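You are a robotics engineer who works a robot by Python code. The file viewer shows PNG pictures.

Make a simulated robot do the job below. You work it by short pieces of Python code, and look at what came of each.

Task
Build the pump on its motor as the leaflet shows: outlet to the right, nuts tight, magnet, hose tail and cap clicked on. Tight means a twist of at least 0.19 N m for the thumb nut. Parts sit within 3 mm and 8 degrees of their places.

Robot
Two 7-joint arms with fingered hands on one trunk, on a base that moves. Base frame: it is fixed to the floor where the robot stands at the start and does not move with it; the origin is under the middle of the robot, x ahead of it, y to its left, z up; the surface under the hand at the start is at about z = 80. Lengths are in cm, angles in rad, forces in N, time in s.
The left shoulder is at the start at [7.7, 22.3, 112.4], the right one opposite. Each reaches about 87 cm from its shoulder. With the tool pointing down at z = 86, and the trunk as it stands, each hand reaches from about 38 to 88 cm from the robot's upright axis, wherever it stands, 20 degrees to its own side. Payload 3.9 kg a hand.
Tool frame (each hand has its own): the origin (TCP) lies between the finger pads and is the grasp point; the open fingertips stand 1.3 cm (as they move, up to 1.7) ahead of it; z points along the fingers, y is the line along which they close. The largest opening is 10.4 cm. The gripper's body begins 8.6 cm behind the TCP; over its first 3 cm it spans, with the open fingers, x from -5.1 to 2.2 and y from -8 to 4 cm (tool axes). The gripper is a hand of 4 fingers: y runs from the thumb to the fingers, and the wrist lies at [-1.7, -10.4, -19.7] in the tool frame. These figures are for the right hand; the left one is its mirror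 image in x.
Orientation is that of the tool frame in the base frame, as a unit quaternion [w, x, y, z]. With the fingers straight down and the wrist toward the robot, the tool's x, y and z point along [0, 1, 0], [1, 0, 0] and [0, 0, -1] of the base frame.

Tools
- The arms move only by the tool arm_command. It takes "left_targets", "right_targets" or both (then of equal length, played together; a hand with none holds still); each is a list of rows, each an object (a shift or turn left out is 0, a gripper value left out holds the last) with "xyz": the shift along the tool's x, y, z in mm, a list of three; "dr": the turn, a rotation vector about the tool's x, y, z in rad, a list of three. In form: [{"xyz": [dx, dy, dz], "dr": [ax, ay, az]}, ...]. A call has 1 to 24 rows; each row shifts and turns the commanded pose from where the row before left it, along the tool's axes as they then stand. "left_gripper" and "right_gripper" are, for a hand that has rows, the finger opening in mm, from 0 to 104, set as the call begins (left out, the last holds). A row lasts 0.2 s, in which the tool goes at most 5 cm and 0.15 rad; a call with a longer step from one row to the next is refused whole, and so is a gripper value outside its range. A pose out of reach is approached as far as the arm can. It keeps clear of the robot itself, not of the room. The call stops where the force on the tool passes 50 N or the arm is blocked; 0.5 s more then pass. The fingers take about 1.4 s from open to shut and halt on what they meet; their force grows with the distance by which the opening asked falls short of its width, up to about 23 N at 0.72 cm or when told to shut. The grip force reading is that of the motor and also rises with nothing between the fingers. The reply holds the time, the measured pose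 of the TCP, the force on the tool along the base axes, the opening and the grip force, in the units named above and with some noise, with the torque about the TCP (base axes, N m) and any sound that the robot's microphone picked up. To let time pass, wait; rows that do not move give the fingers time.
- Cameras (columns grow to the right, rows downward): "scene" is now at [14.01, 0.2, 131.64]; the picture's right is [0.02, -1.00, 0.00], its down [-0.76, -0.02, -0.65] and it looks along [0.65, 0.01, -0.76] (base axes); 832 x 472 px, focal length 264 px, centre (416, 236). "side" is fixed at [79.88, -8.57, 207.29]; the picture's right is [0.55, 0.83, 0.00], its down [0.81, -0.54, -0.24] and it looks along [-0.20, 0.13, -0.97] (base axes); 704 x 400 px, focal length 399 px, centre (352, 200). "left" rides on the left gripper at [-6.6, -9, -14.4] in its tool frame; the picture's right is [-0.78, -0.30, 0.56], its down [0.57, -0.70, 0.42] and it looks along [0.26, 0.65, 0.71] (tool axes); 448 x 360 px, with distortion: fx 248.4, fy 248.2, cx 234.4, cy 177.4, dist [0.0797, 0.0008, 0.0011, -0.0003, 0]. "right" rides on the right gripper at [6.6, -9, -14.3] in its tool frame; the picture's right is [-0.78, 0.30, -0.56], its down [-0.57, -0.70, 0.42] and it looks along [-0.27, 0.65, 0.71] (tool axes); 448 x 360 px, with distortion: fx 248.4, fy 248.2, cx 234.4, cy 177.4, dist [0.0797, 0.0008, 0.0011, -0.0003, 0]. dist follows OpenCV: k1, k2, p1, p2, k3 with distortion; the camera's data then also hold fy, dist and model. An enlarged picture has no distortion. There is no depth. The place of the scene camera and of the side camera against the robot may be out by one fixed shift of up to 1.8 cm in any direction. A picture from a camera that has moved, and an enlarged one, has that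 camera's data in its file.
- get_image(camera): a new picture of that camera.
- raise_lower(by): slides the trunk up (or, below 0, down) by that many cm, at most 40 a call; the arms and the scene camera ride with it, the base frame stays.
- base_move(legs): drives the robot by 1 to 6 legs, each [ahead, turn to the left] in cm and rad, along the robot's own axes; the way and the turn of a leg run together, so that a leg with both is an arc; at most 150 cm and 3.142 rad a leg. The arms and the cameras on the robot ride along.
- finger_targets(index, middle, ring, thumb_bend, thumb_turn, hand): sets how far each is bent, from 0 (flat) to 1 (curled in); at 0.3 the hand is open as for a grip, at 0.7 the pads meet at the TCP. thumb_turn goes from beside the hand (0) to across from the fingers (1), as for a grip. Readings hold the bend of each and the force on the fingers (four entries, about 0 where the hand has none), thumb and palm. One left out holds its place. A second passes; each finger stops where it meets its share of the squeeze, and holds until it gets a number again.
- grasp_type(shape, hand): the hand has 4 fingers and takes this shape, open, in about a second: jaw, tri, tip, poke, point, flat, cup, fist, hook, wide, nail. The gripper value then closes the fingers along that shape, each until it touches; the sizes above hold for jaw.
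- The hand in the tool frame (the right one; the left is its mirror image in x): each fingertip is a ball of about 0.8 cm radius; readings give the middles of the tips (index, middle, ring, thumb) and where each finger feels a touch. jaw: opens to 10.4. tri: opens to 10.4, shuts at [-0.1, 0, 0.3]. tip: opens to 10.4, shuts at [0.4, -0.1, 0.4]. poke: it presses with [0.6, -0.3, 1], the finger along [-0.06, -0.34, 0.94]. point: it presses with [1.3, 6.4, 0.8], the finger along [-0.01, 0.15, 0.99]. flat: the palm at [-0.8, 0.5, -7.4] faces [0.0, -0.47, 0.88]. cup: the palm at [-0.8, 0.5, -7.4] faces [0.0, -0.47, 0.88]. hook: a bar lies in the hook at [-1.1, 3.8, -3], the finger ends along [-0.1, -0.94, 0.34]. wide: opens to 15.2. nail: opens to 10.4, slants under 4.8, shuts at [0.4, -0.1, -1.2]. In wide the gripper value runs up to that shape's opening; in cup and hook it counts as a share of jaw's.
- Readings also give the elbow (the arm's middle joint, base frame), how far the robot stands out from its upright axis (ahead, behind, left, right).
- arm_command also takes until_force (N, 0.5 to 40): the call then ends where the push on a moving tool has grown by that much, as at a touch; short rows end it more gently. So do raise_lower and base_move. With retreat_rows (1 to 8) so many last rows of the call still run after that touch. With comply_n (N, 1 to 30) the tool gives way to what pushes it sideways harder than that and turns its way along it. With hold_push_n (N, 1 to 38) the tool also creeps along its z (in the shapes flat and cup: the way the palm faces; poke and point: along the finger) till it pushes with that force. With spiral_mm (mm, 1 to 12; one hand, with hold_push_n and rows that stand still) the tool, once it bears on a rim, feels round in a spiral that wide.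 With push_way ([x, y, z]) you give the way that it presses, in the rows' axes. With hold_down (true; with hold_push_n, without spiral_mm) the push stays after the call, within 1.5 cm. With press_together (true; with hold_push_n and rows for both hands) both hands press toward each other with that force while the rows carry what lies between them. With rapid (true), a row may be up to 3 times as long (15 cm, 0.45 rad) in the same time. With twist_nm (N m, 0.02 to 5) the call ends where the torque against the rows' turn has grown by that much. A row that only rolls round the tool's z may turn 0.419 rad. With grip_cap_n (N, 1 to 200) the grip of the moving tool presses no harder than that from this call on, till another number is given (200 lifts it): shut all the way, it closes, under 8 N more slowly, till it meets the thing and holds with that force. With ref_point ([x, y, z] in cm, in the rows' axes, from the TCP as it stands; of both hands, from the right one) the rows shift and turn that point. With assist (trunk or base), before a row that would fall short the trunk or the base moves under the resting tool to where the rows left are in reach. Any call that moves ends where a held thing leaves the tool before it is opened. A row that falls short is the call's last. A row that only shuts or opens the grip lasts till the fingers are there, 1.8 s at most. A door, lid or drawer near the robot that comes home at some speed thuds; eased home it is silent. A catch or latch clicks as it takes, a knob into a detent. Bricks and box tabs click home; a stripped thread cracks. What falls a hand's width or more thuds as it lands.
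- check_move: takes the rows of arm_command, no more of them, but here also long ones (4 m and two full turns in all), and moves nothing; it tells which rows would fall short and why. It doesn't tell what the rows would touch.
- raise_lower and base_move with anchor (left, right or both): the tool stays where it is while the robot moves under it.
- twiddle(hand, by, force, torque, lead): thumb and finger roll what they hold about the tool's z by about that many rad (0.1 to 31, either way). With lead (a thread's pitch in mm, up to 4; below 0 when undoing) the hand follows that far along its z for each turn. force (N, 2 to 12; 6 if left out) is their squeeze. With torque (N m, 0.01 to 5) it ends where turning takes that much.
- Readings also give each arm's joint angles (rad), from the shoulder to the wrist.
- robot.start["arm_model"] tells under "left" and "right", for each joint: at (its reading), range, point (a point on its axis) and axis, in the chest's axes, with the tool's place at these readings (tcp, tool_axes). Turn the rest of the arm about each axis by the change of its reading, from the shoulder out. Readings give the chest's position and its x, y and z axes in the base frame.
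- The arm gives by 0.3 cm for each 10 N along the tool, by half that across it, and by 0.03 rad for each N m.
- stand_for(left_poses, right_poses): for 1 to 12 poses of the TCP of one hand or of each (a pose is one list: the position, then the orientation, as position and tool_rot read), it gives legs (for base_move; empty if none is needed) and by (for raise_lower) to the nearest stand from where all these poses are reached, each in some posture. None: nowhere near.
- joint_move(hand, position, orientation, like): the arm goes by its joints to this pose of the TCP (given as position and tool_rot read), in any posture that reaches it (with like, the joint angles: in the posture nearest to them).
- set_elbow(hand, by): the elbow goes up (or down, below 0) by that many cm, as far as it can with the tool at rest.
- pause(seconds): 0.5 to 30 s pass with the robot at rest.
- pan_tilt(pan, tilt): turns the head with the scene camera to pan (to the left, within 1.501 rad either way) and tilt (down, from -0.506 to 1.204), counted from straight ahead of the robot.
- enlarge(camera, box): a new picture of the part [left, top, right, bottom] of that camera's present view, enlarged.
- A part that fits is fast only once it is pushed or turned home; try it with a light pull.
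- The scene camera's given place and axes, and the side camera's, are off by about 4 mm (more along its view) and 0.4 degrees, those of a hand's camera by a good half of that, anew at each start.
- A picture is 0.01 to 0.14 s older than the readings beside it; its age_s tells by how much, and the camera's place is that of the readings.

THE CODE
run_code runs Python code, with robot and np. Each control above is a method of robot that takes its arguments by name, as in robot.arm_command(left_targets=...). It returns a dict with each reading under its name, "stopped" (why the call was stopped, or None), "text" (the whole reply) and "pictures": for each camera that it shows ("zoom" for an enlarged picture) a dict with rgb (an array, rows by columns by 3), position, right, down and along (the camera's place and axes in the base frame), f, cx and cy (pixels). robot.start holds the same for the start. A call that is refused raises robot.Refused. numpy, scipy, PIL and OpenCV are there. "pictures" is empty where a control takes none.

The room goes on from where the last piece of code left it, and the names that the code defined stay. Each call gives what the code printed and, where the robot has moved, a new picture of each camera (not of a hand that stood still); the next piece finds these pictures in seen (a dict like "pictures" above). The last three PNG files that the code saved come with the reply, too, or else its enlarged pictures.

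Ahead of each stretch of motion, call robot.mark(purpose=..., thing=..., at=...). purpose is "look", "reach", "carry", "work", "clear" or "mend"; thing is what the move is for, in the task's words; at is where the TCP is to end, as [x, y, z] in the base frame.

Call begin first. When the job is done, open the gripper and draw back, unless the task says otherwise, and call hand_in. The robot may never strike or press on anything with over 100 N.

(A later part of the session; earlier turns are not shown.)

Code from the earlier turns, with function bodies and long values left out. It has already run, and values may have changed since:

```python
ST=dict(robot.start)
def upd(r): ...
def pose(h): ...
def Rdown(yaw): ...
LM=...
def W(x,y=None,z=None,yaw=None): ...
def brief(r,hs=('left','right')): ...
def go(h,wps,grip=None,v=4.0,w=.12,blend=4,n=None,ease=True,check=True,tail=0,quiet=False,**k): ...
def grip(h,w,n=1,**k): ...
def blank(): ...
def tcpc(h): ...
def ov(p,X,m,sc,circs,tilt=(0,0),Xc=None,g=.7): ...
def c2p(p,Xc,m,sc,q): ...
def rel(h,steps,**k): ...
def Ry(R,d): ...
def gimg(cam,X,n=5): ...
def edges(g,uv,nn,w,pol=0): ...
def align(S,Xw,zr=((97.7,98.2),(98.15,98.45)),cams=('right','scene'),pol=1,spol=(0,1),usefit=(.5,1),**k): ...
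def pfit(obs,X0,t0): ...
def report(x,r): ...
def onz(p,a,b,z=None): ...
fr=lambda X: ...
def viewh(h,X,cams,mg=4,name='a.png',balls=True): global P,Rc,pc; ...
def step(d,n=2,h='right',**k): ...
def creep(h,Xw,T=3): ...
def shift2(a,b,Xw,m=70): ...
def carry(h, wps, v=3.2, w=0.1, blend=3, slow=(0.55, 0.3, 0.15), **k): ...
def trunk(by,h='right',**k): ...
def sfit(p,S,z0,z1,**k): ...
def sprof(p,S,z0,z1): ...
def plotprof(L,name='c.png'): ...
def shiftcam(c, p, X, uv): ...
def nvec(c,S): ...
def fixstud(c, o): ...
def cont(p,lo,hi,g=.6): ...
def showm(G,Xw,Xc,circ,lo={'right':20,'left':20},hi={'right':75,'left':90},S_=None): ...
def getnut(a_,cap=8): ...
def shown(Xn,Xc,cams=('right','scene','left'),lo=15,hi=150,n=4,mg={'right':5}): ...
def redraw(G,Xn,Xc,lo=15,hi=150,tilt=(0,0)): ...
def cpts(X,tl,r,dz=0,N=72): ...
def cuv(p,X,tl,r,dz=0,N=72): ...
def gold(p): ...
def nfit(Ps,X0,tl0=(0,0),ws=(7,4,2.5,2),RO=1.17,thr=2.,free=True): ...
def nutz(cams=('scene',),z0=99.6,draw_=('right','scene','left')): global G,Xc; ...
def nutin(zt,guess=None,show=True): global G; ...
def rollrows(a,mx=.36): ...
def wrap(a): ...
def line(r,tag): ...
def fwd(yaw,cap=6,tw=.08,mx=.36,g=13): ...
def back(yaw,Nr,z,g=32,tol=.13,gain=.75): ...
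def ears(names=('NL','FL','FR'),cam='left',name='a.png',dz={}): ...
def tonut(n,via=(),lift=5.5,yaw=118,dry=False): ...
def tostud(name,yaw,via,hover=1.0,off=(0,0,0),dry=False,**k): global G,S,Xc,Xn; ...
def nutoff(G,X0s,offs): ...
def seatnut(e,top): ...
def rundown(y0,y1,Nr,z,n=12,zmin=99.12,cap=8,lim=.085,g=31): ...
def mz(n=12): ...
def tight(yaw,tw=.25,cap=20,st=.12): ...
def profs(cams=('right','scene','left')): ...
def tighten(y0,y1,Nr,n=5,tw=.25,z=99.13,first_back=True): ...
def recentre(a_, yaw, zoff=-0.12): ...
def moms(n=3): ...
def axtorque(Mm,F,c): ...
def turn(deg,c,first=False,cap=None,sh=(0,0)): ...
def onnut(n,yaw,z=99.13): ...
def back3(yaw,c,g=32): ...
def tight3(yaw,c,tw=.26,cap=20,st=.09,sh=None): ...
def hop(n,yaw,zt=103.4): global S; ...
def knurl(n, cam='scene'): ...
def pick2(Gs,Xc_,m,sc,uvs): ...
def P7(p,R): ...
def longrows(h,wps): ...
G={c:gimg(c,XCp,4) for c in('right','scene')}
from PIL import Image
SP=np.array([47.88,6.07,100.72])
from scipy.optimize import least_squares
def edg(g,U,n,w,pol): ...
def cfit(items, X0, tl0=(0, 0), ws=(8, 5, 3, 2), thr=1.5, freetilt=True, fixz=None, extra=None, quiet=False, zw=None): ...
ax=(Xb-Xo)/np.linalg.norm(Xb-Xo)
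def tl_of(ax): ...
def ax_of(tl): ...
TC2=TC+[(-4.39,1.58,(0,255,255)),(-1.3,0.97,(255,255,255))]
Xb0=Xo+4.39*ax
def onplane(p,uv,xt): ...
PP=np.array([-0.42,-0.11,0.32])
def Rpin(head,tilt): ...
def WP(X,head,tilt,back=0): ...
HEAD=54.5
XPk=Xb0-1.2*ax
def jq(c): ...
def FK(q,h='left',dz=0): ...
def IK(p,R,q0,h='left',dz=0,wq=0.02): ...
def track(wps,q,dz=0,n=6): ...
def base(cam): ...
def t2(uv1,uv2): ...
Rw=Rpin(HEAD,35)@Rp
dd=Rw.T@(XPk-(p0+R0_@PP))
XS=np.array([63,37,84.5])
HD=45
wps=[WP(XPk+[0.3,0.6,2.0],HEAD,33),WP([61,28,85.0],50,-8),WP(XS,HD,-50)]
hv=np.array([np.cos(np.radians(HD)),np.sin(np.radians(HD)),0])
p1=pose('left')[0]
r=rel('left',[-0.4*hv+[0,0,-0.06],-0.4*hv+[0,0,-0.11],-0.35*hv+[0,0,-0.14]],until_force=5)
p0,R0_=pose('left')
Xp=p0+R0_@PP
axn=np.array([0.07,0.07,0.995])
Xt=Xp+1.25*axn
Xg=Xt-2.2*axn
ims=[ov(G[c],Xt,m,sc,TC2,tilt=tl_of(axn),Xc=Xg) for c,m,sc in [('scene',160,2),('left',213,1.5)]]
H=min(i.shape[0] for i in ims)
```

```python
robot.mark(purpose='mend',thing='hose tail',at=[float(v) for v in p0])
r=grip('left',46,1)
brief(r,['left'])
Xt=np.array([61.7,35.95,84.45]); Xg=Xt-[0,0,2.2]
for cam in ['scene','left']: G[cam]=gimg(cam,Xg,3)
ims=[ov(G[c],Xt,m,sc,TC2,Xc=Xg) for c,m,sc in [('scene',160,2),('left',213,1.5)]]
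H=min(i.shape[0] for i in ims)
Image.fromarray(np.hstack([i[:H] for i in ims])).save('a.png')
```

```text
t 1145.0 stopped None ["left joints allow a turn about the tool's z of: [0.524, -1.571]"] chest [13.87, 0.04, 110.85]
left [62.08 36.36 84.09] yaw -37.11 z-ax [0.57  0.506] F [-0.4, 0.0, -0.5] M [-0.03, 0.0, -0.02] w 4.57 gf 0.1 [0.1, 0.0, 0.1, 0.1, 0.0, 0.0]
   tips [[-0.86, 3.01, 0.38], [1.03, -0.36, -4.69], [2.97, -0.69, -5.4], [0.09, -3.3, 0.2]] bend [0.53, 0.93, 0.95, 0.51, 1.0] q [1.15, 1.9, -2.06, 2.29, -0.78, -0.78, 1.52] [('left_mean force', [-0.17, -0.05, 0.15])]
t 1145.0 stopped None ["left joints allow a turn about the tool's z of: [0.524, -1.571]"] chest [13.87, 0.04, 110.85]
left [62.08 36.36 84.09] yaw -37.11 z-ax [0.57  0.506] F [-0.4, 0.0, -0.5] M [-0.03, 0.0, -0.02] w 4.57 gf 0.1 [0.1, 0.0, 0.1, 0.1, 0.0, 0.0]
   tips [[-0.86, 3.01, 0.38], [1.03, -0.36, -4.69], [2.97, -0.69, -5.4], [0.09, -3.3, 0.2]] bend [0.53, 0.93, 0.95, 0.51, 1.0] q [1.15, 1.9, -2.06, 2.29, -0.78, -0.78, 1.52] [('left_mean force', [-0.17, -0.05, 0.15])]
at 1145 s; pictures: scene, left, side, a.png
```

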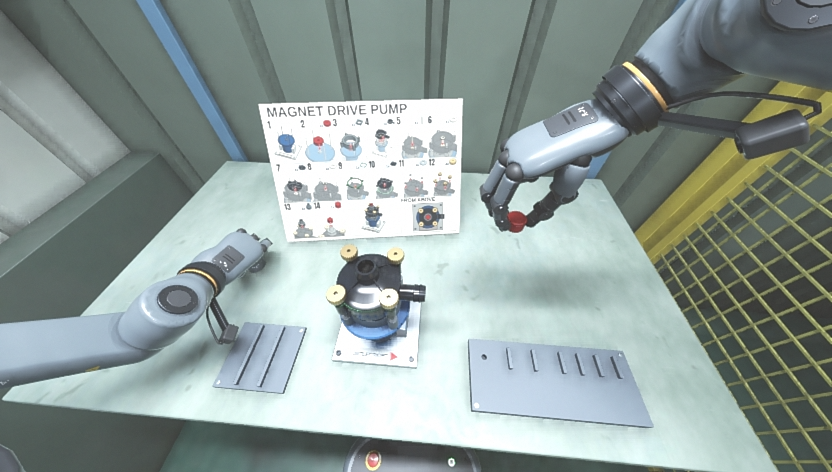

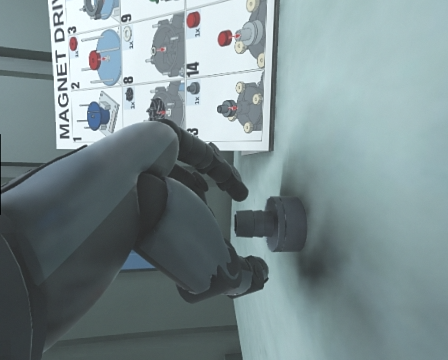

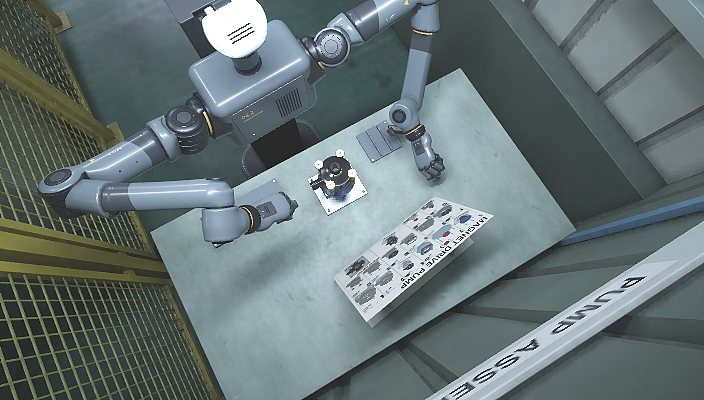

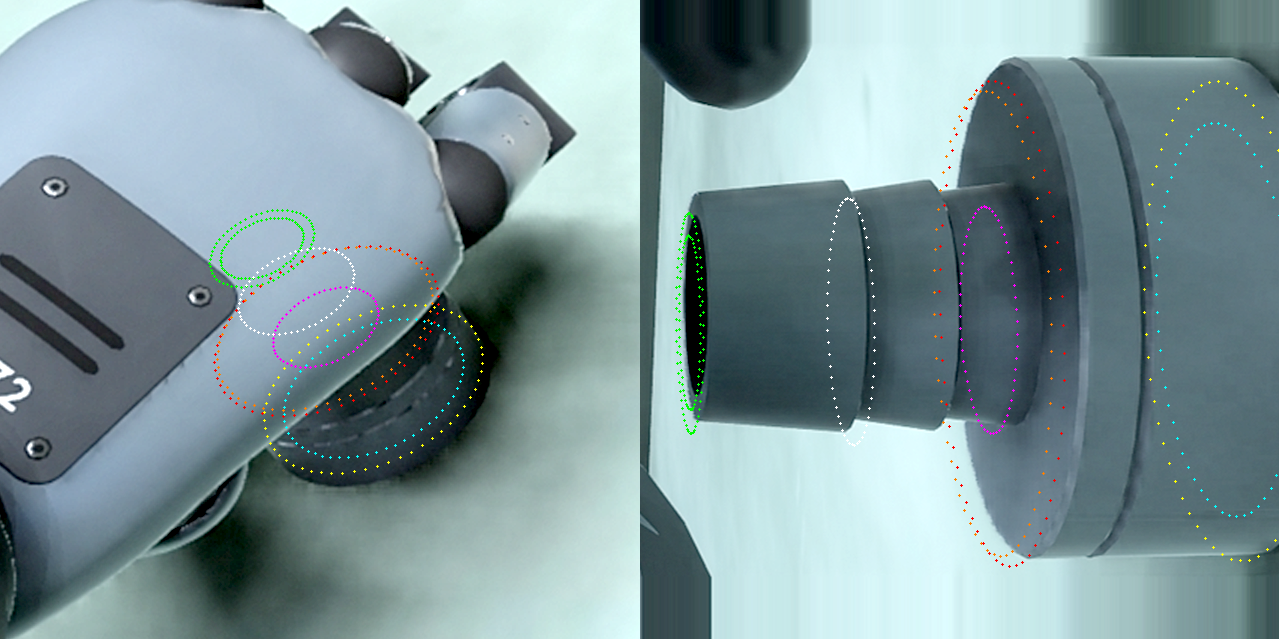

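```python
XT2=np.array([61.3,35.65,84.45]); yaw=-62
p0,R0_=pose('left')
wps=[WP([61.9,36.2,86.3],HD,-42),W(XT2[0],XT2[1],88.3,yaw)]
track(wps,np.array(ST['left_joint angles']))
robot.mark(purpose='mend',thing='hose tail',at=[61.3,35.65,88.3])
r=go('left',wps,v=1.5,w=0.11,blend=1)
brief(r,['left'])
assert r['stopped'] is None
r=robot.grasp_type(shape='tri',hand='left'); upd(r); brief(r,['left'])
Xg=XT2-[0,0,1.6]
for cam in ['scene','left']: G[cam]=gimg(cam,Xg,3)
ims=[ov(G[c],XT2,m,sc,TC2,Xc=Xg) for c,m,sc in [('scene',100,4),('left',200,2)]]
Image.fromarray(np.hstack(ims)).save('a.png')
```

```text
q [ 1.21  2.03 -2.    2.36 -0.57 -0.56  1.42] e 0.00 margin 0.15 elbow [ 21.  50. 120.] wrist [ 44.  35. 100.]
  q [ 1.12  1.89 -1.31  2.02  2.33 -0.84 -0.99] e 0.00 margin 0.49 elbow [ 25.  50. 120.] wrist [ 58.  46. 108.]
t 1148.4 stopped None ["left joints allow a turn about the tool's z of: [1.047, -3.142]"] chest [13.88, 0.04, 110.84]
left [61.37 35.61 88.29] yaw -62.09 z-ax [0.001 0.004] F [0.2, 0.3, 0.2] M [0.0, 0.0, -0.01] w 4.61 gf 0.0 [0.1, 0.1, 0.1, 0.1, 0.1, 0.0]
   tips [[-0.86, 3.01, 0.38], [1.03, -0.36, -4.69], [2.97, -0.69, -5.4], [0.09, -3.3, 0.2]] bend [0.53, 0.93, 0.95, 0.51, 1.0] q [-0.57, 2.56, -0.26, 1.88, 0.49, 0.77, 0.99] []
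t 1148.4 stopped None ["left joints allow a turn about the tool's z of: [1.047, -3.142]"] chest [13.88, 0.04, 110.84]
left [61.37 35.61 88.29] yaw -62.09 z-ax [0.001 0.004] F [0.2, 0.3, 0.2] M [0.0, 0.0, -0.01] w 4.61 gf 0.0 [0.1, 0.1, 0.1, 0.1, 0.1, 0.0]
   tips [[-0.86, 3.01, 0.38], [1.03, -0.36, -4.69], [2.97, -0.69, -5.4], [0.09, -3.3, 0.2]] bend [0.53, 0.93, 0.95, 0.51, 1.0] q [-0.57, 2.56, -0.26, 1.88, 0.49, 0.77, 0.99] []
t 1149.3 stopped None [] chest [13.87, 0.04, 110.85]
left [61.38 35.64 88.3 ] yaw -62.09 z-ax [0.003 0.005] F [0.3, 0.3, -1.1] M [0.0, -0.03, -0.01] w 10.0 gf 0.1 [0.0, 0.0, 0.0, 0.1, 0.1, 0.0]
   tips [[-1.19, 5.82, 0.35], [1.11, 5.3, 0.43], [2.97, -0.69, -5.4], [0.03, -6.03, 0.1]] bend [0.31, 0.35, 0.95, 0.3, 0.98] q [-0.57, 2.56, -0.26, 1.88, 0.5, 0.76, 0.99] []
at 1149 s; pictures: scene, left, side, a.png
```

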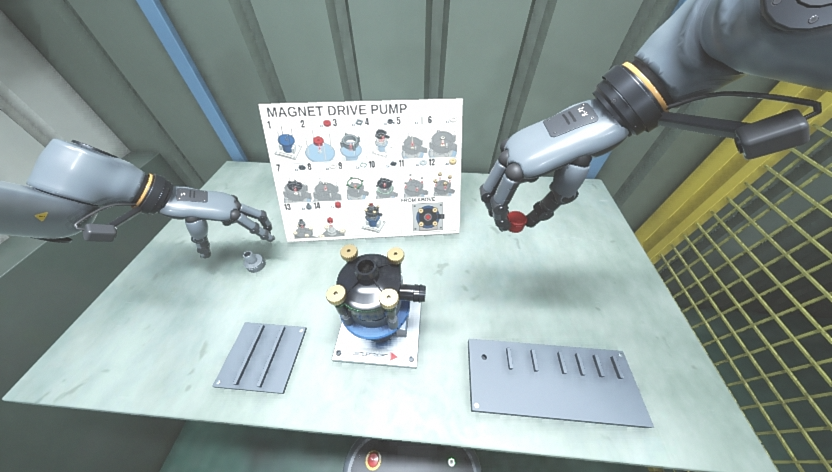

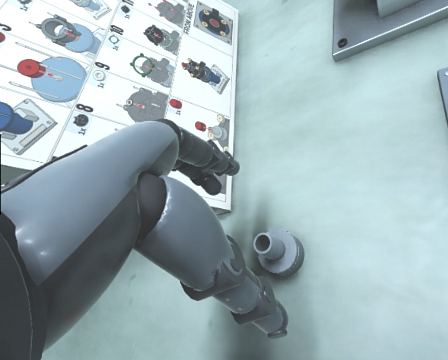

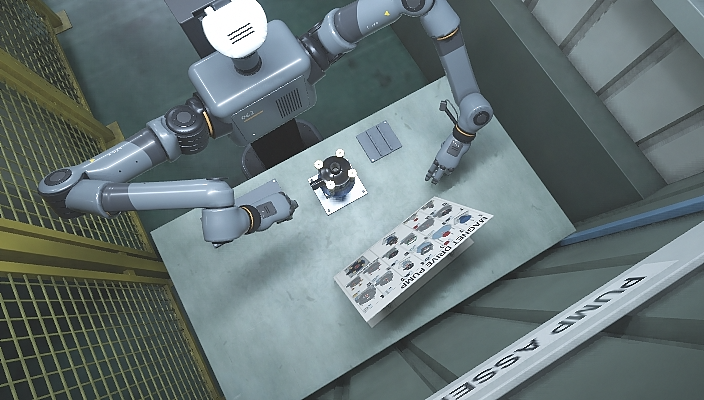

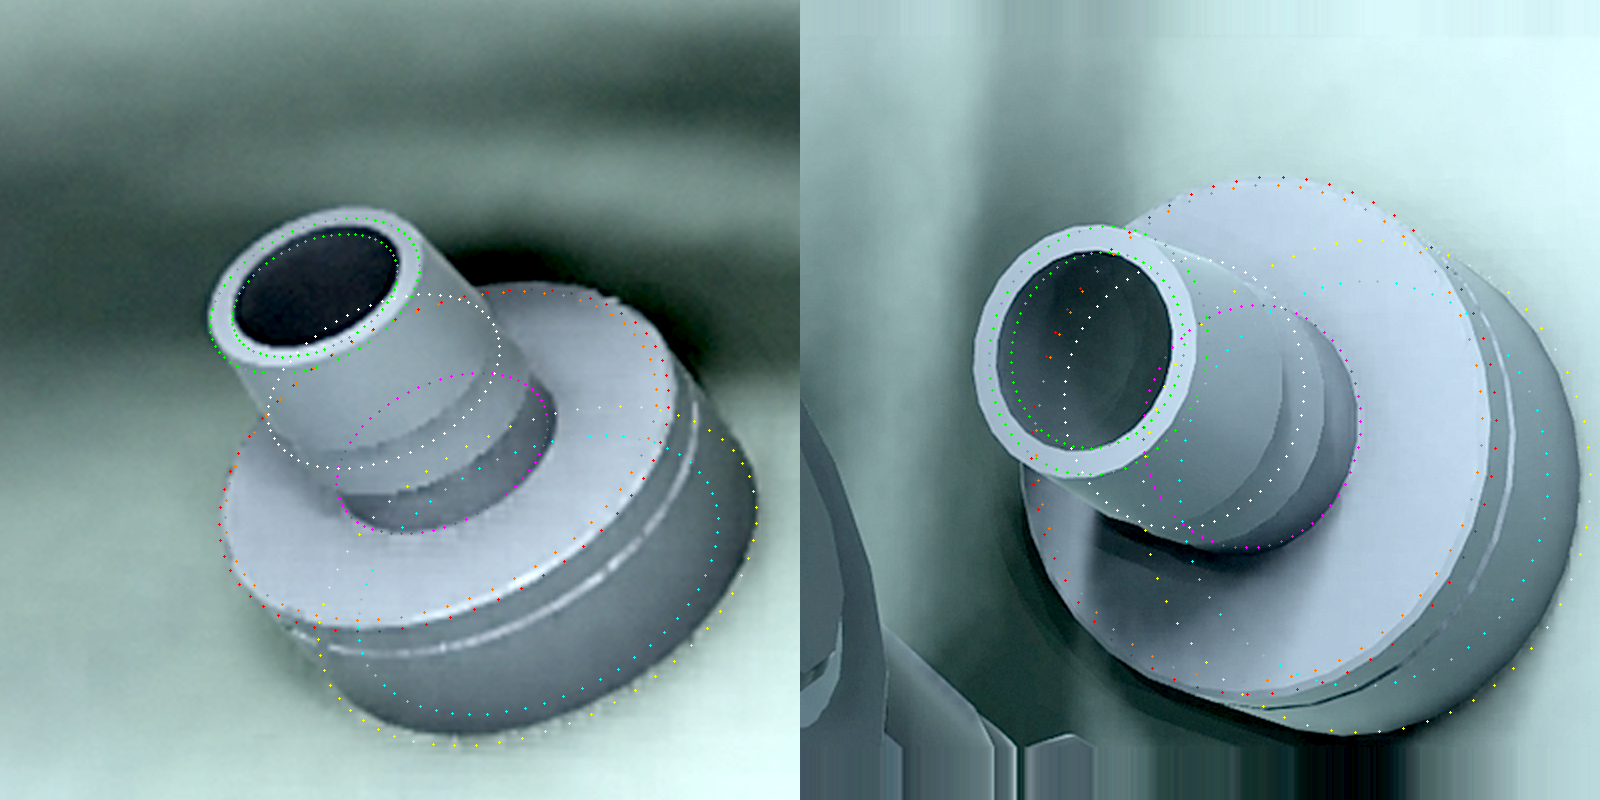

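```python
print(ST['left_elbow']); q0=np.array(ST['left_joint angles']); print(FK(q0)[2].round(1))
H_=4.48
TC2=[(0,0.69,(0,255,0)),(0,0.86,(0,255,0)),(-2.5,1.84,(255,128,0)),(-2.58,1.92,(255,0,0)),(-2.5,0.9,(255,0,255)),(-H_+0.08,1.92,(255,255,0))]
xs=cfit([(G[c],0,0.69,1,None) for c in ('scene','left')]+[(G[c],0,0.86,-1,None) for c in ('scene','left')]+[(G['left'],-2.5,1.84,1,(130,250)),(G['scene'],-2.5,1.84,1,(190,290))],XT2+[0,0,0.07],freetilt=False)
XT2=xs[:3]
for y_ in (-62,-75,-85,-100):
    wp=[W(61.3,35.65,81.8,-62),W(60.5,35,88,-62),W(55,24,103,(y_-62)/2),W(48.3,8,104.5,y_),W(47.9,6.1,103.6,y_),W(47.9,6.1,100.6,y_)]
    print(y_,robot.check_move(left_targets=longrows('left',wp))['text'].split('\n')[0][:400])
track(wp[:1]+[W(60.5,35,88,-62),W(55,24,103,-73),W(47.9,6.1,103.6,-85),W(47.9,6.1,100.6,-85)],q0)
blank()
```

```text
[31.84, 39.95, 130.65]
[[ 20.9  15.4 110.9]
 [ 19.8  22.2 111.2]
 [ 22.8  27.2 117.6]
 [ 31.9  40.  130.7]
 [ 39.7  43.8 123.5]
 [ 57.9  45.5 108. ]
 [ 59.5  42.6 103.5]]
X [61.377 35.66  84.504] tilt [-0. -0.]
   scene 0 0.69 72 med 0.01 mad 0.01
   left 0 0.69 72 med -0.29 mad 0.29
   scene 0 0.86 71 med -0.49 mad 0.49
   left 0 0.86 64 med -1.03 mad 1.03
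   left -2.5 1.84 0 med None mad None
   scene -2.5 1.84 13 med -0.5 mad 0.5
-62 every row is in reach
-75 every row is in reach
-85 every row is in reach
-100 every row is in reach
  q [-0.85  2.5  -0.06  1.82  0.55  0.67  0.87] e 0.00 margin 0.06 elbow [ 34.  42. 127.] wrist [ 58.  46. 101.]
  q [-0.54  2.56 -0.28  1.92  0.5   0.75  0.97] e 0.00 margin 0.01 elbow [ 31.  40. 131.] wrist [ 57.  45. 108.]
  q [ 0.16  2.57 -0.41  2.15  0.08  0.93  1.48] e 0.00 margin 0.00 elbow [ 21.  39. 135.] wrist [ 54.  34. 123.]
  q [0.01 2.57 0.18 2.36 0.09 0.72 1.77] e 0.00 margin 0.00 elbow [ 24.  38. 135.] wrist [ 49.  17. 123.]
  q [-0.08  2.56  0.2   2.4   0.09  0.63  1.71] e 0.00 margin 0.00 elbow [ 25.  38. 135.] wrist [ 49.  17. 120.]
at 1149 s; pictures: scene, side, z.png
```

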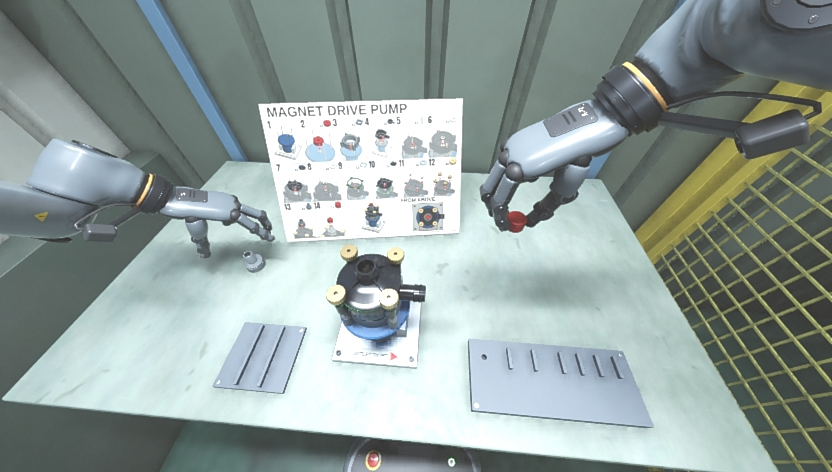

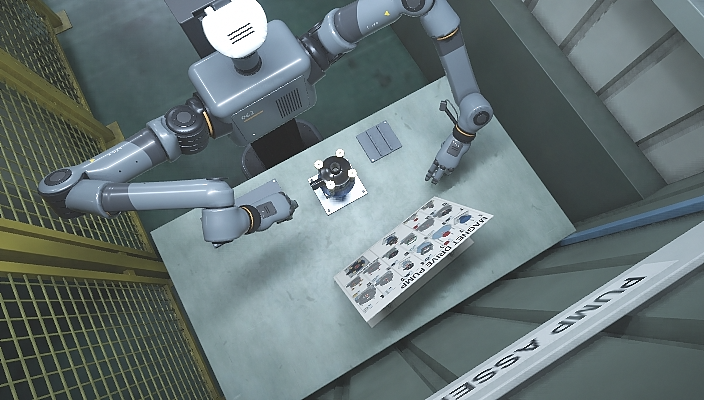

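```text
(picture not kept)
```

```python
pc,Rc=tcpc('left')
Y=onz(G['left'],c2p(G['left'],Xg,200,2,(285,351)),84.5)
a_=Rc.T@(Y-pc); print(a_, Rc.T@(XT2-pose('left')[0]))
d=Rc@np.array([a_[0]-0.06,a_[1]-0.03,0]); print(d)
z0=pose('left')[0][2]; dz=81.85-z0
robot.mark(purpose='mend',thing='hose tail',at=[61.38,35.66,81.85])
r=rel('left',[(d[0],d[1],-1.0),(0,0,-1.6),(0,0,-1.6),(0,0,-1.2),(0,0,dz+5.4+0.35),(0,0,-0.35)],grip=56)
brief(r,['left'])
p0,R0_=pose('left'); print(R0_.T@(XT2-p0))
assert r['stopped'] is None and abs(p0[2]-81.85)<0.3
r=grip('left',26,2,grip_cap_n=7)
brief(r,['left'])
for cam in ['scene','left']: G[cam]=gimg(cam,Xg,3)
ims=[ov(G[c],XT2,m,sc,TC2,Xc=Xg) for c,m,sc in [('scene',100,4),('left',200,2)]]
Image.fromarray(np.hstack(ims)).save('a.png')
print(tcpc('left'))
```

```text
[ 0.137 -0.083  3.827] [-0.011 -0.011  3.796]
[0.015 0.136 0.001]
t 1150.9 stopped None ["left joints allow a turn about the tool's z of: [0.524, -2.618]"] chest [13.87, 0.04, 110.86]
left [61.32 35.95 81.83] yaw -62.09 z-ax [0.003 0.005] F [-0.1, -0.5, 0.2] M [-0.04, 0.0, -0.04] w 5.63 gf 0.1 [0.1, 0.0, 0.0, 0.0, 0.0, 0.1]
   tips [[-0.97, 3.64, 0.42], [1.08, 3.6, 0.37], [2.97, -0.69, -5.4], [-0.05, -3.59, 0.29]] bend [0.48, 0.48, 0.95, 0.48, 1.0] q [-0.9, 2.4, 0.04, 1.78, 0.36, 0.65, 1.0] []
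t 1150.9 stopped None ["left joints allow a turn about the tool's z of: [0.524, -2.618]"] chest [13.87, 0.04, 110.86]
left [61.32 35.95 81.83] yaw -62.09 z-ax [0.003 0.005] F [-0.1, -0.5, 0.2] M [-0.04, 0.0, -0.04] w 5.63 gf 0.1 [0.1, 0.0, 0.0, 0.0, 0.0, 0.1]
   tips [[-0.97, 3.64, 0.42], [1.08, 3.6, 0.37], [2.97, -0.69, -5.4], [-0.05, -3.59, 0.29]] bend [0.48, 0.48, 0.95, 0.48, 1.0] q [-0.9, 2.4, 0.04, 1.78, 0.36, 0.65, 1.0] []
[-0.072  0.275 -2.675]
t 1152.4 stopped None ["left joints allow a turn about the tool's z of: [0.524, -2.618]"] chest [13.87, 0.04, 110.86]
left [61.32 35.94 81.85] yaw -62.09 z-ax [0.003 0.005] F [0.0, -0.3, -0.4] M [0.04, -0.02, 0.0] w 3.16 gf 6.9 [2.8, 3.7, 0.0, 0.1, 6.2, 0.1]
   tips [[-0.94, 2.34, 0.44], [1.08, 2.42, 0.4], [3.01, -0.71, -6.2], [0.0, -2.46, 0.3]] bend [0.58, 0.58, 1.0, 0.58, 1.0] q [-0.89, 2.4, 0.04, 1.78, 0.36, 0.65, 1.0] [('left_mean force', [0.02, -0.13, -0.02]), ('left_touch', [[-0.58, 1.84, 0.4], [1.01, 1.79, 0.46], None, [0.2, -1.76, 0.24]])]
t 1152.4 stopped None ["left joints allow a turn about the tool's z of: [0.524, -2.618]"] chest [13.87, 0.04, 110.86]
left [61.32 35.94 81.85] yaw -62.09 z-ax [0.003 0.005] F [0.0, -0.3, -0.4] M [0.04, -0.02, 0.0] w 3.16 gf 6.9 [2.8, 3.7, 0.0, 0.1, 6.2, 0.1]
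   tips [[-0.94, 2.34, 0.44], [1.08, 2.42, 0.4], [3.01, -0.71, -6.2], [0.0, -2.46, 0.3]] bend [0.58, 0.58, 1.0, 0.58, 1.0] q [-0.89, 2.4, 0.04, 1.78, 0.36, 0.65, 1.0] [('left_mean force', [0.02, -0.13, -0.02]), ('left_touch', [[-0.58, 1.84, 0.4], [1.01, 1.79, 0.46], None, [0.2, -1.76, 0.24]])]
(array([61.441, 35.681, 81.718]), array([[ 0.882,  0.471,  0.005],
       [ 0.471, -0.882,  0.007],
       [ 0.007, -0.004, -1.   ]]))
at 1152 s; pictures: scene, left, side, a.png
```

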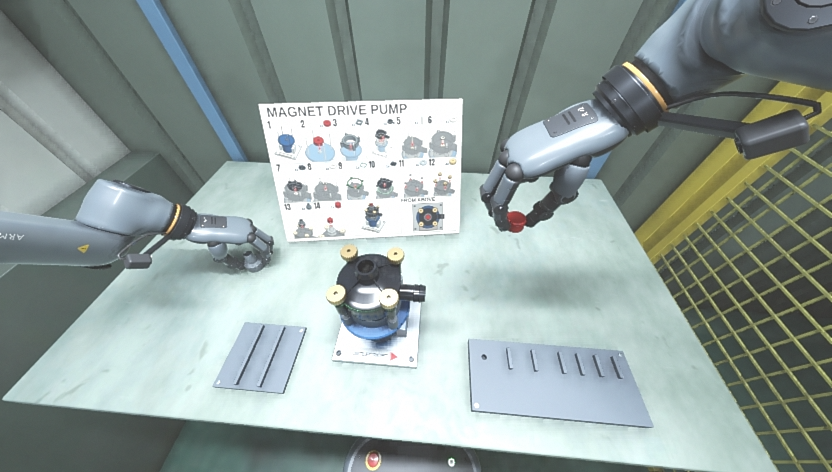

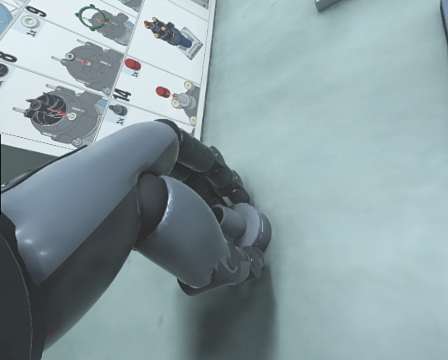

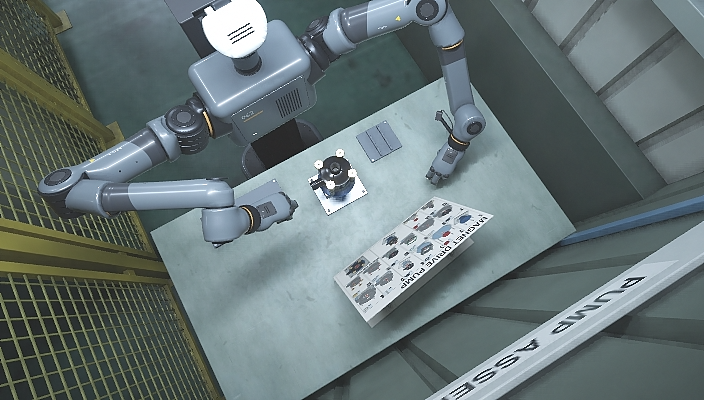

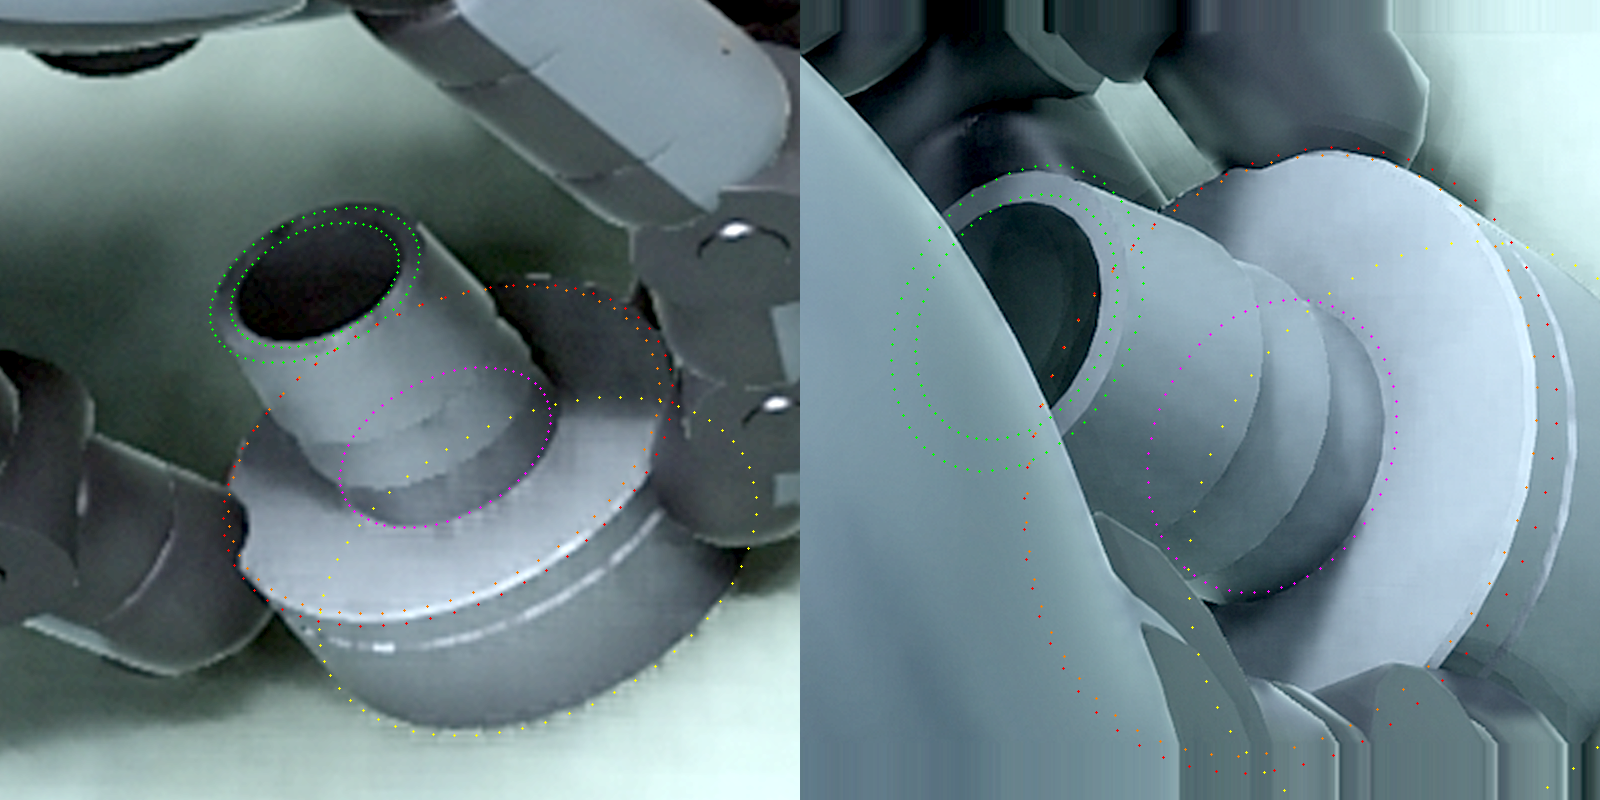

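```python
pc,Rc=tcpc('left'); a_tail=Rc.T@(XT2+[0.03,0.02,0]-pc); print(a_tail)
yaw=-90
tg=SP+[0,0,H_+1.0]-Rdown(yaw)@np.array([0.08,-0.03,-2.72])
wps=[W(61.2,35.6,85,-62),W(56.5,26,101.5,-74),W(49.3,11,104.3,-88),W(tg[0],tg[1],tg[2],yaw)]
robot.mark(purpose='carry',thing='hose tail',at=[float(v) for v in tg])
for v_ in (2.4,2.7,3.0):
    try:
        r=carry('left',wps,v=v_,w=0.1); break
    except robot.Refused as e: print(v_,e)
brief(r)
Xv=SP+[0,0,2.2]
for cam in ['scene','left','right']: G[cam]=gimg(cam,Xv,3)
pc,Rc=tcpc('left'); Xt=pc+Rc@a_tail; print(Xt)
SC_=[(0,1.09,(0,255,0)),(0,1.39,(255,255,0)),(-0.75,1.56,(0,255,255))]
ims=[]
for cam,m,sc in [('scene',200,1.6),('right',200,1.6),('left',200,1.6)]:
    ims.append(ov(G[cam],Xt,m,sc,TC2,Xc=Xv))
Image.fromarray(np.hstack(ims)).save('a.png')
```

```text
[-0.009 -0.026 -2.786]
2.4 the rows must be a list of 1 to 24 entries
t 1157.3 stopped None ["left joints allow a turn about the tool's z of: [0.873, -0.698]"] chest [13.87, 0.04, 110.82]
left [ 47.74   5.74 103.46] yaw -89.89 z-ax [ 0.    -0.002] F [0.1, -0.4, -0.2] M [0.01, -0.01, 0.02] w 3.15 gf 6.8 [2.9, 3.5, 0.0, 0.0, 6.0, 0.0]
   tips [[-0.94, 2.34, 0.44], [1.06, 2.31, 0.35], [2.96, -0.46, -6.34], [0.02, -2.36, 0.35]] bend [0.58, 0.58, 1.0, 0.58, 1.0] q [-0.25, 2.41, 0.44, 2.27, -0.17, 0.78, 1.92] [('left_touch', [[-0.54, 1.71, 0.32], [0.98, 1.81, 0.43], None, [0.24, -1.74, 0.29]])]
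t 1157.3 stopped None ["left joints allow a turn about the tool's z of: [0.873, -0.698]"] chest [13.87, 0.04, 110.82]
left [ 47.74   5.74 103.46] yaw -89.89 z-ax [ 0.    -0.002] F [0.1, -0.4, -0.2] M [0.01, -0.01, 0.02] w 3.15 gf 6.8 [2.9, 3.5, 0.0, 0.0, 6.0, 0.0]
   tips [[-0.94, 2.34, 0.44], [1.06, 2.31, 0.35], [2.96, -0.46, -6.34], [0.02, -2.36, 0.35]] bend [0.58, 0.58, 1.0, 0.58, 1.0] q [-0.25, 2.41, 0.44, 2.27, -0.17, 0.78, 1.92] [('left_touch', [[-0.54, 1.71, 0.32], [0.98, 1.81, 0.43], None, [0.24, -1.74, 0.29]])]
right [ 51.83 -13.45 105.89] yaw 87.82 z-ax [0.002 0.002] F [0.1, -0.2, -0.5] M [0.01, 0.02, -0.03] w 1.83 gf 8.4 [3.6, 4.2, 0.0, 0.0, 7.0, 0.0]
   tips [[0.79, 1.76, 0.42], [-1.1, 1.63, 0.27], [-3.04, -0.51, -6.33], [0.05, -1.6, 0.17]] bend [0.63, 0.64, 1.0, 0.63, 1.0] q [1.64, 1.78, -1.12, 2.38, 2.48, -1.1, -0.59] [('right_touch', [[0.44, 1.33, 0.26], [-0.76, 1.15, 0.22], None, [-0.2, -0.98, 0.1]])]
[ 47.884   5.684 106.239]
at 1157 s; pictures: scene, left, side, a.png
```

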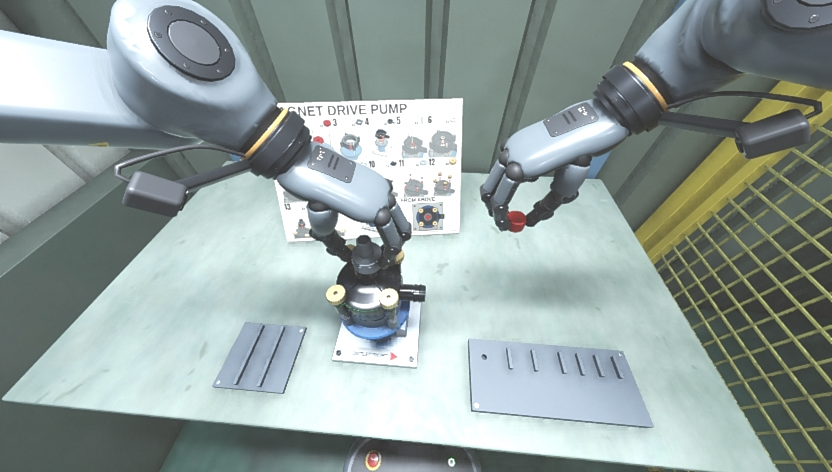

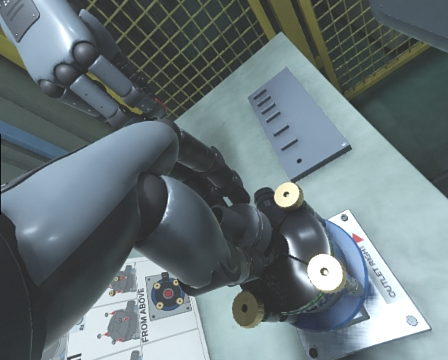

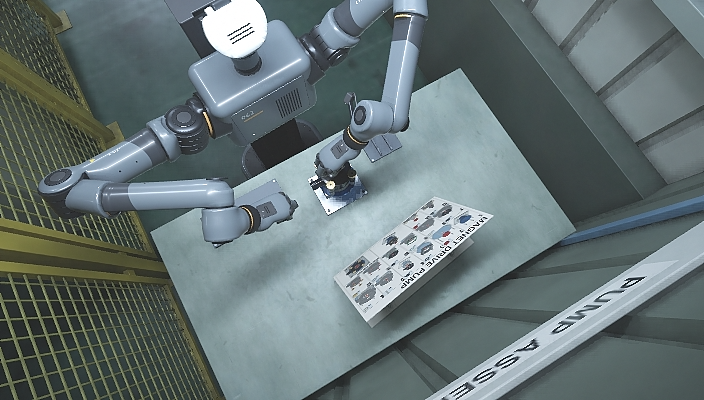

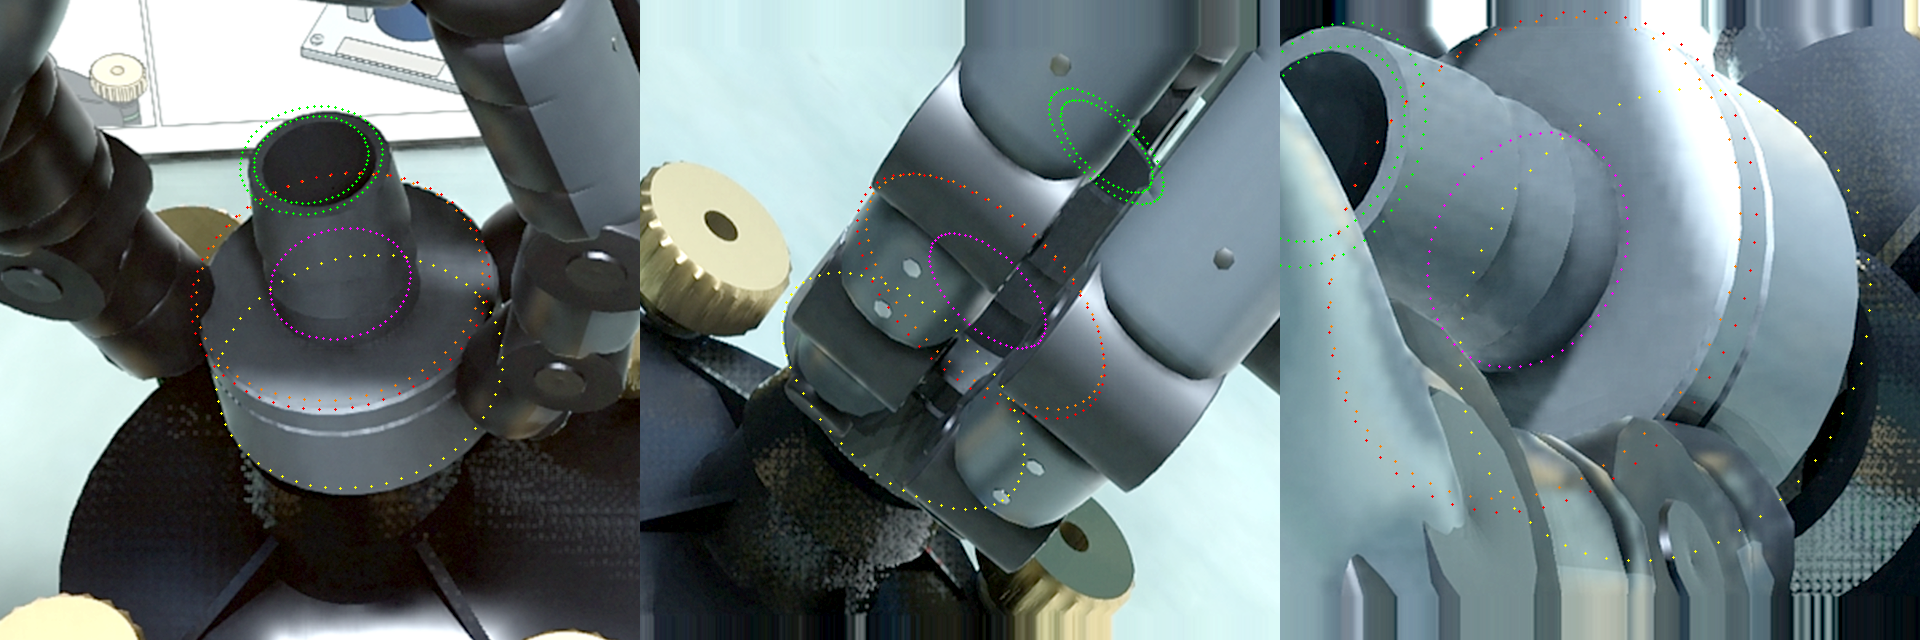

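```python
NUT={k:np.r_[LM[k][0][:2],99.26] for k in ('NL','NR','FL','FR')}
def tie(cam,names,show=None):
    obs=[];ims=[]
    for k in names:
        p=gimg(cam,NUT[k],2)
        x=cfit([(p,0,0.28,1,None)],NUT[k],ws=(14,8,4,2),freetilt=False,fixz=99.26,quiet=True)
        o=np.array(p['position']); d=x[:3]-o; d/=np.linalg.norm(d)
        e=(NUT[k]-o); e=e-d*(e@d)
        obs.append((o,d,NUT[k])); print(cam,k,'seen-true',(x[:3]-NUT[k]).round(3))
        ims.append(ov(p,x[:3],75,2,[(0,0.28,(0,255,0)),(0,1.17,(255,0,0))]))
    # camera shift (position) that puts rays through the true points, small prior
    def f(s): return np.concatenate([np.cross(d,X-(o+s)) for o,d,X in obs]+[0.15*s])
    s=least_squares(f,np.zeros(3)); print(cam,'shift',s.x.round(3),'res',np.abs(s.fun[:-3]).max().round(3))
    return s.x,ims
SHF={}
SHF['scene'],i1=tie('scene',['NL','NR']); SHF['left'],i2=tie('left',['NL','NR','FL'])
Image.fromarray(np.hstack(i1+i2)).save('b.png')
def sh(p,s): q=dict(p); q['position']=np.array(p['position'])+s; return q
Xv=Xt-[0,0,1.9]
Q={c:sh(gimg(c,Xv,4),SHF[c]) for c in ('scene','left')}
ims=[ov(Q[c],Xt,m,sc,TC2,Xc=Xv) for c,m,sc in [('scene',160,2.8),('left',224,2)]]
Image.fromarray(np.hstack(ims)).save('a.png')
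```

```text
scene NL seen-true [0.013 0.019 0.   ]
scene NR seen-true [0.015 0.024 0.   ]
scene shift [-0.016 -0.022  0.003] res 0.002
left NL seen-true [ 0.156 -0.021  0.   ]
left NR seen-true [ 0.166 -0.025  0.   ]
left FL seen-true [ 0.159 -0.017  0.   ]
left shift [-0.156  0.017 -0.01 ] res 0.007
at 1157 s; pictures: b.png, a.png
```

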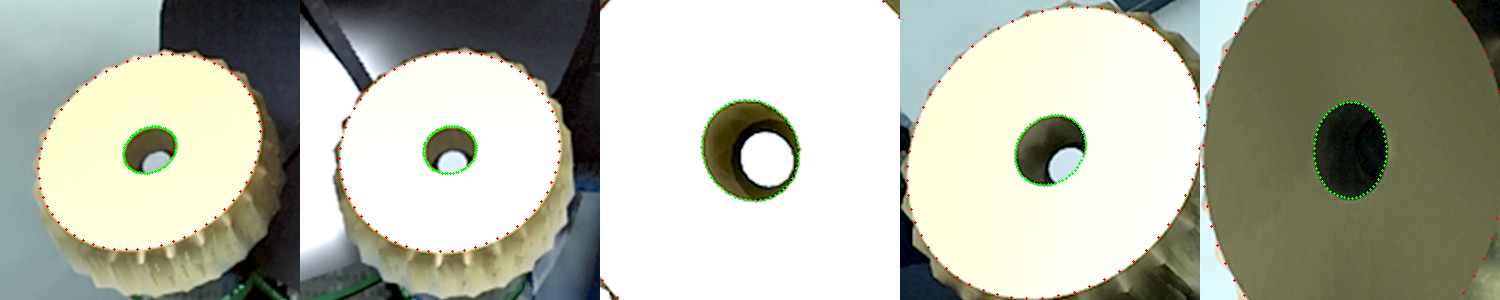

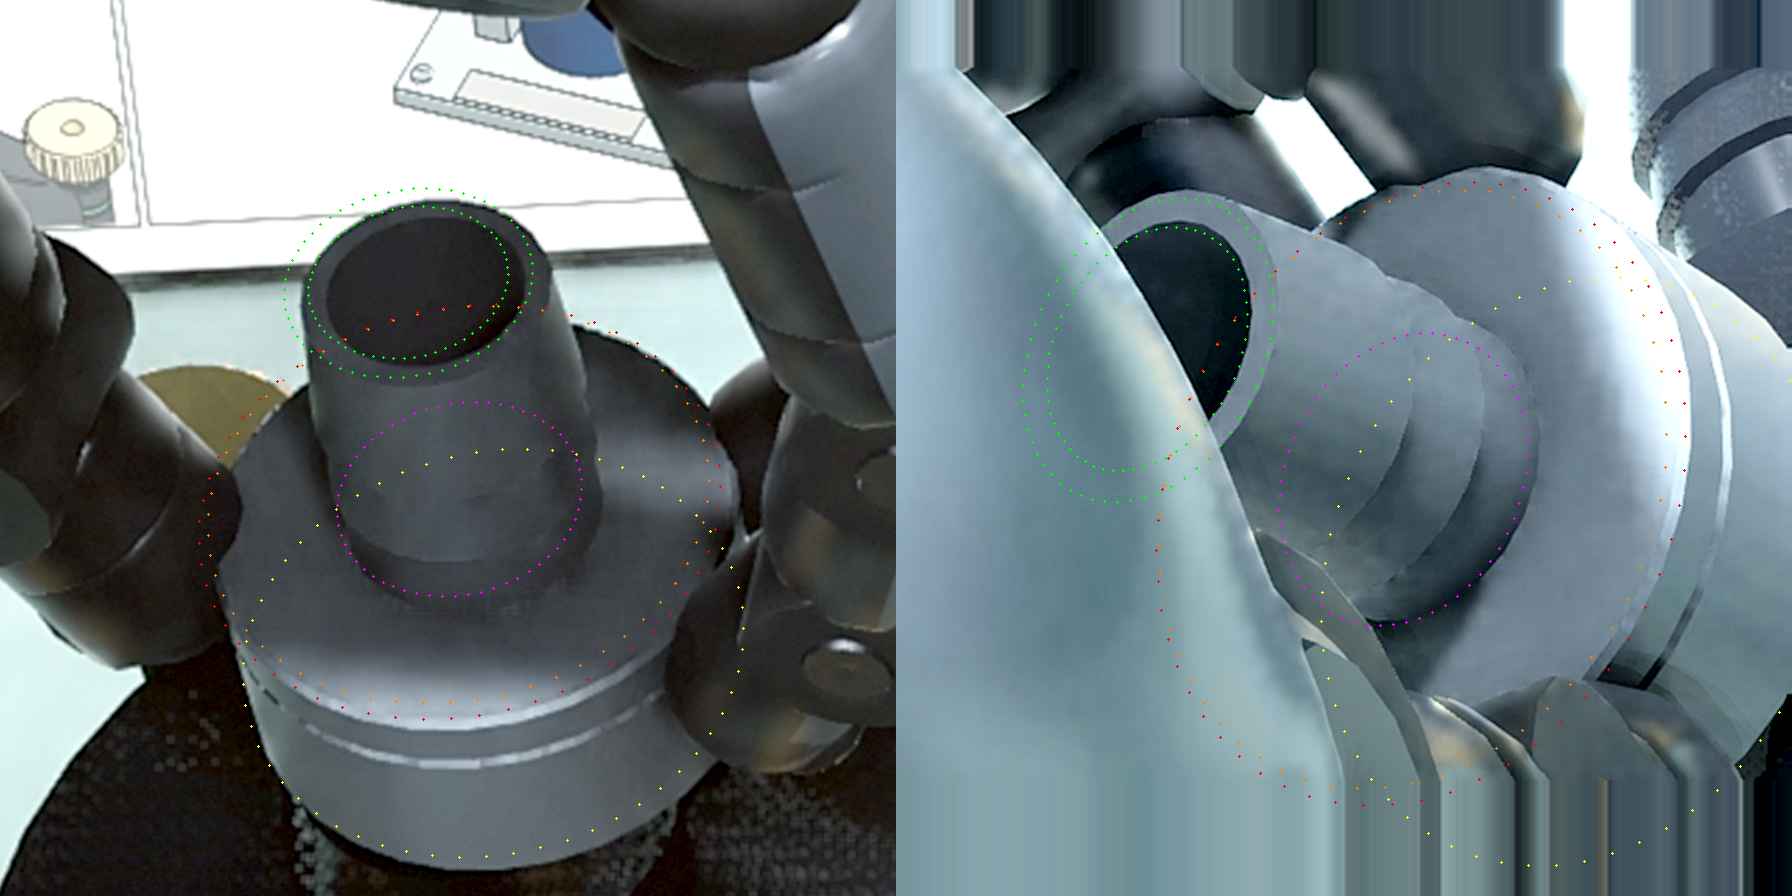

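```python
it=[(Q['scene'],0,0.69,1,None),(Q['left'],0,0.69,1,(200,20)),(Q['left'],0,0.86,0,(200,20)),(Q['left'],-2.5,1.84,0,(140,230)),(Q['scene'],-2.5,1.84,0,(140,215)),(Q['scene'],-H_+0.08,1.92,-1,(130,215))]
x=cfit(it,Xt+[-0.09,-0.1,0],ws=(8,5,3,2),thr=0.8)
axn=ax_of(x[3:]); Xopen=x[:3]-H_*axn
Mc=np.mean([NUT[k] for k in NUT],0); print('open end',Xopen,'nut centre',Mc,'SP',SP,'axis',axn)
ims=[ov(Q[c],x[:3],m,sc,TC2,tilt=x[3:],Xc=Xv) for c,m,sc in [('scene',160,2.8),('left',224,2)]]
Image.fromarray(np.hstack(ims)).save('a.png')
Xs=SP-[0,0,0.5]
Q2={c:sh(gimg(c,Xs,4),SHF[c]) for c in ('scene','left')}
ims=[ov(Q2[c],np.r_[Mc[:2],100.72],m,sc,SC_,Xc=Xs,g=0.5) for c,m,sc in [('scene',160,2.8),('left',224,2)]]
Image.fromarray(np.hstack(ims)).save('b.png')
```

```text
X [ 47.799   5.554 106.252] tilt [0.2 0.5]
   scene 0 0.69 72 med 0.13 mad 0.23
   left 0 0.69 7 med -0.52 mad 0.98
   left 0 0.86 8 med 0.1 mad 0.76
   left -2.5 1.84 10 med 0.22 mad 0.51
   scene -2.5 1.84 6 med -1.55 mad 1.55
   scene -4.4 1.92 18 med 0.13 mad 0.14
open end [ 47.76    5.572 101.773] nut centre [47.838  6.063 99.26 ] SP [ 47.88   6.07 100.72] axis [ 0.009 -0.004  1.   ]
at 1157 s; pictures: a.png, b.png
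```

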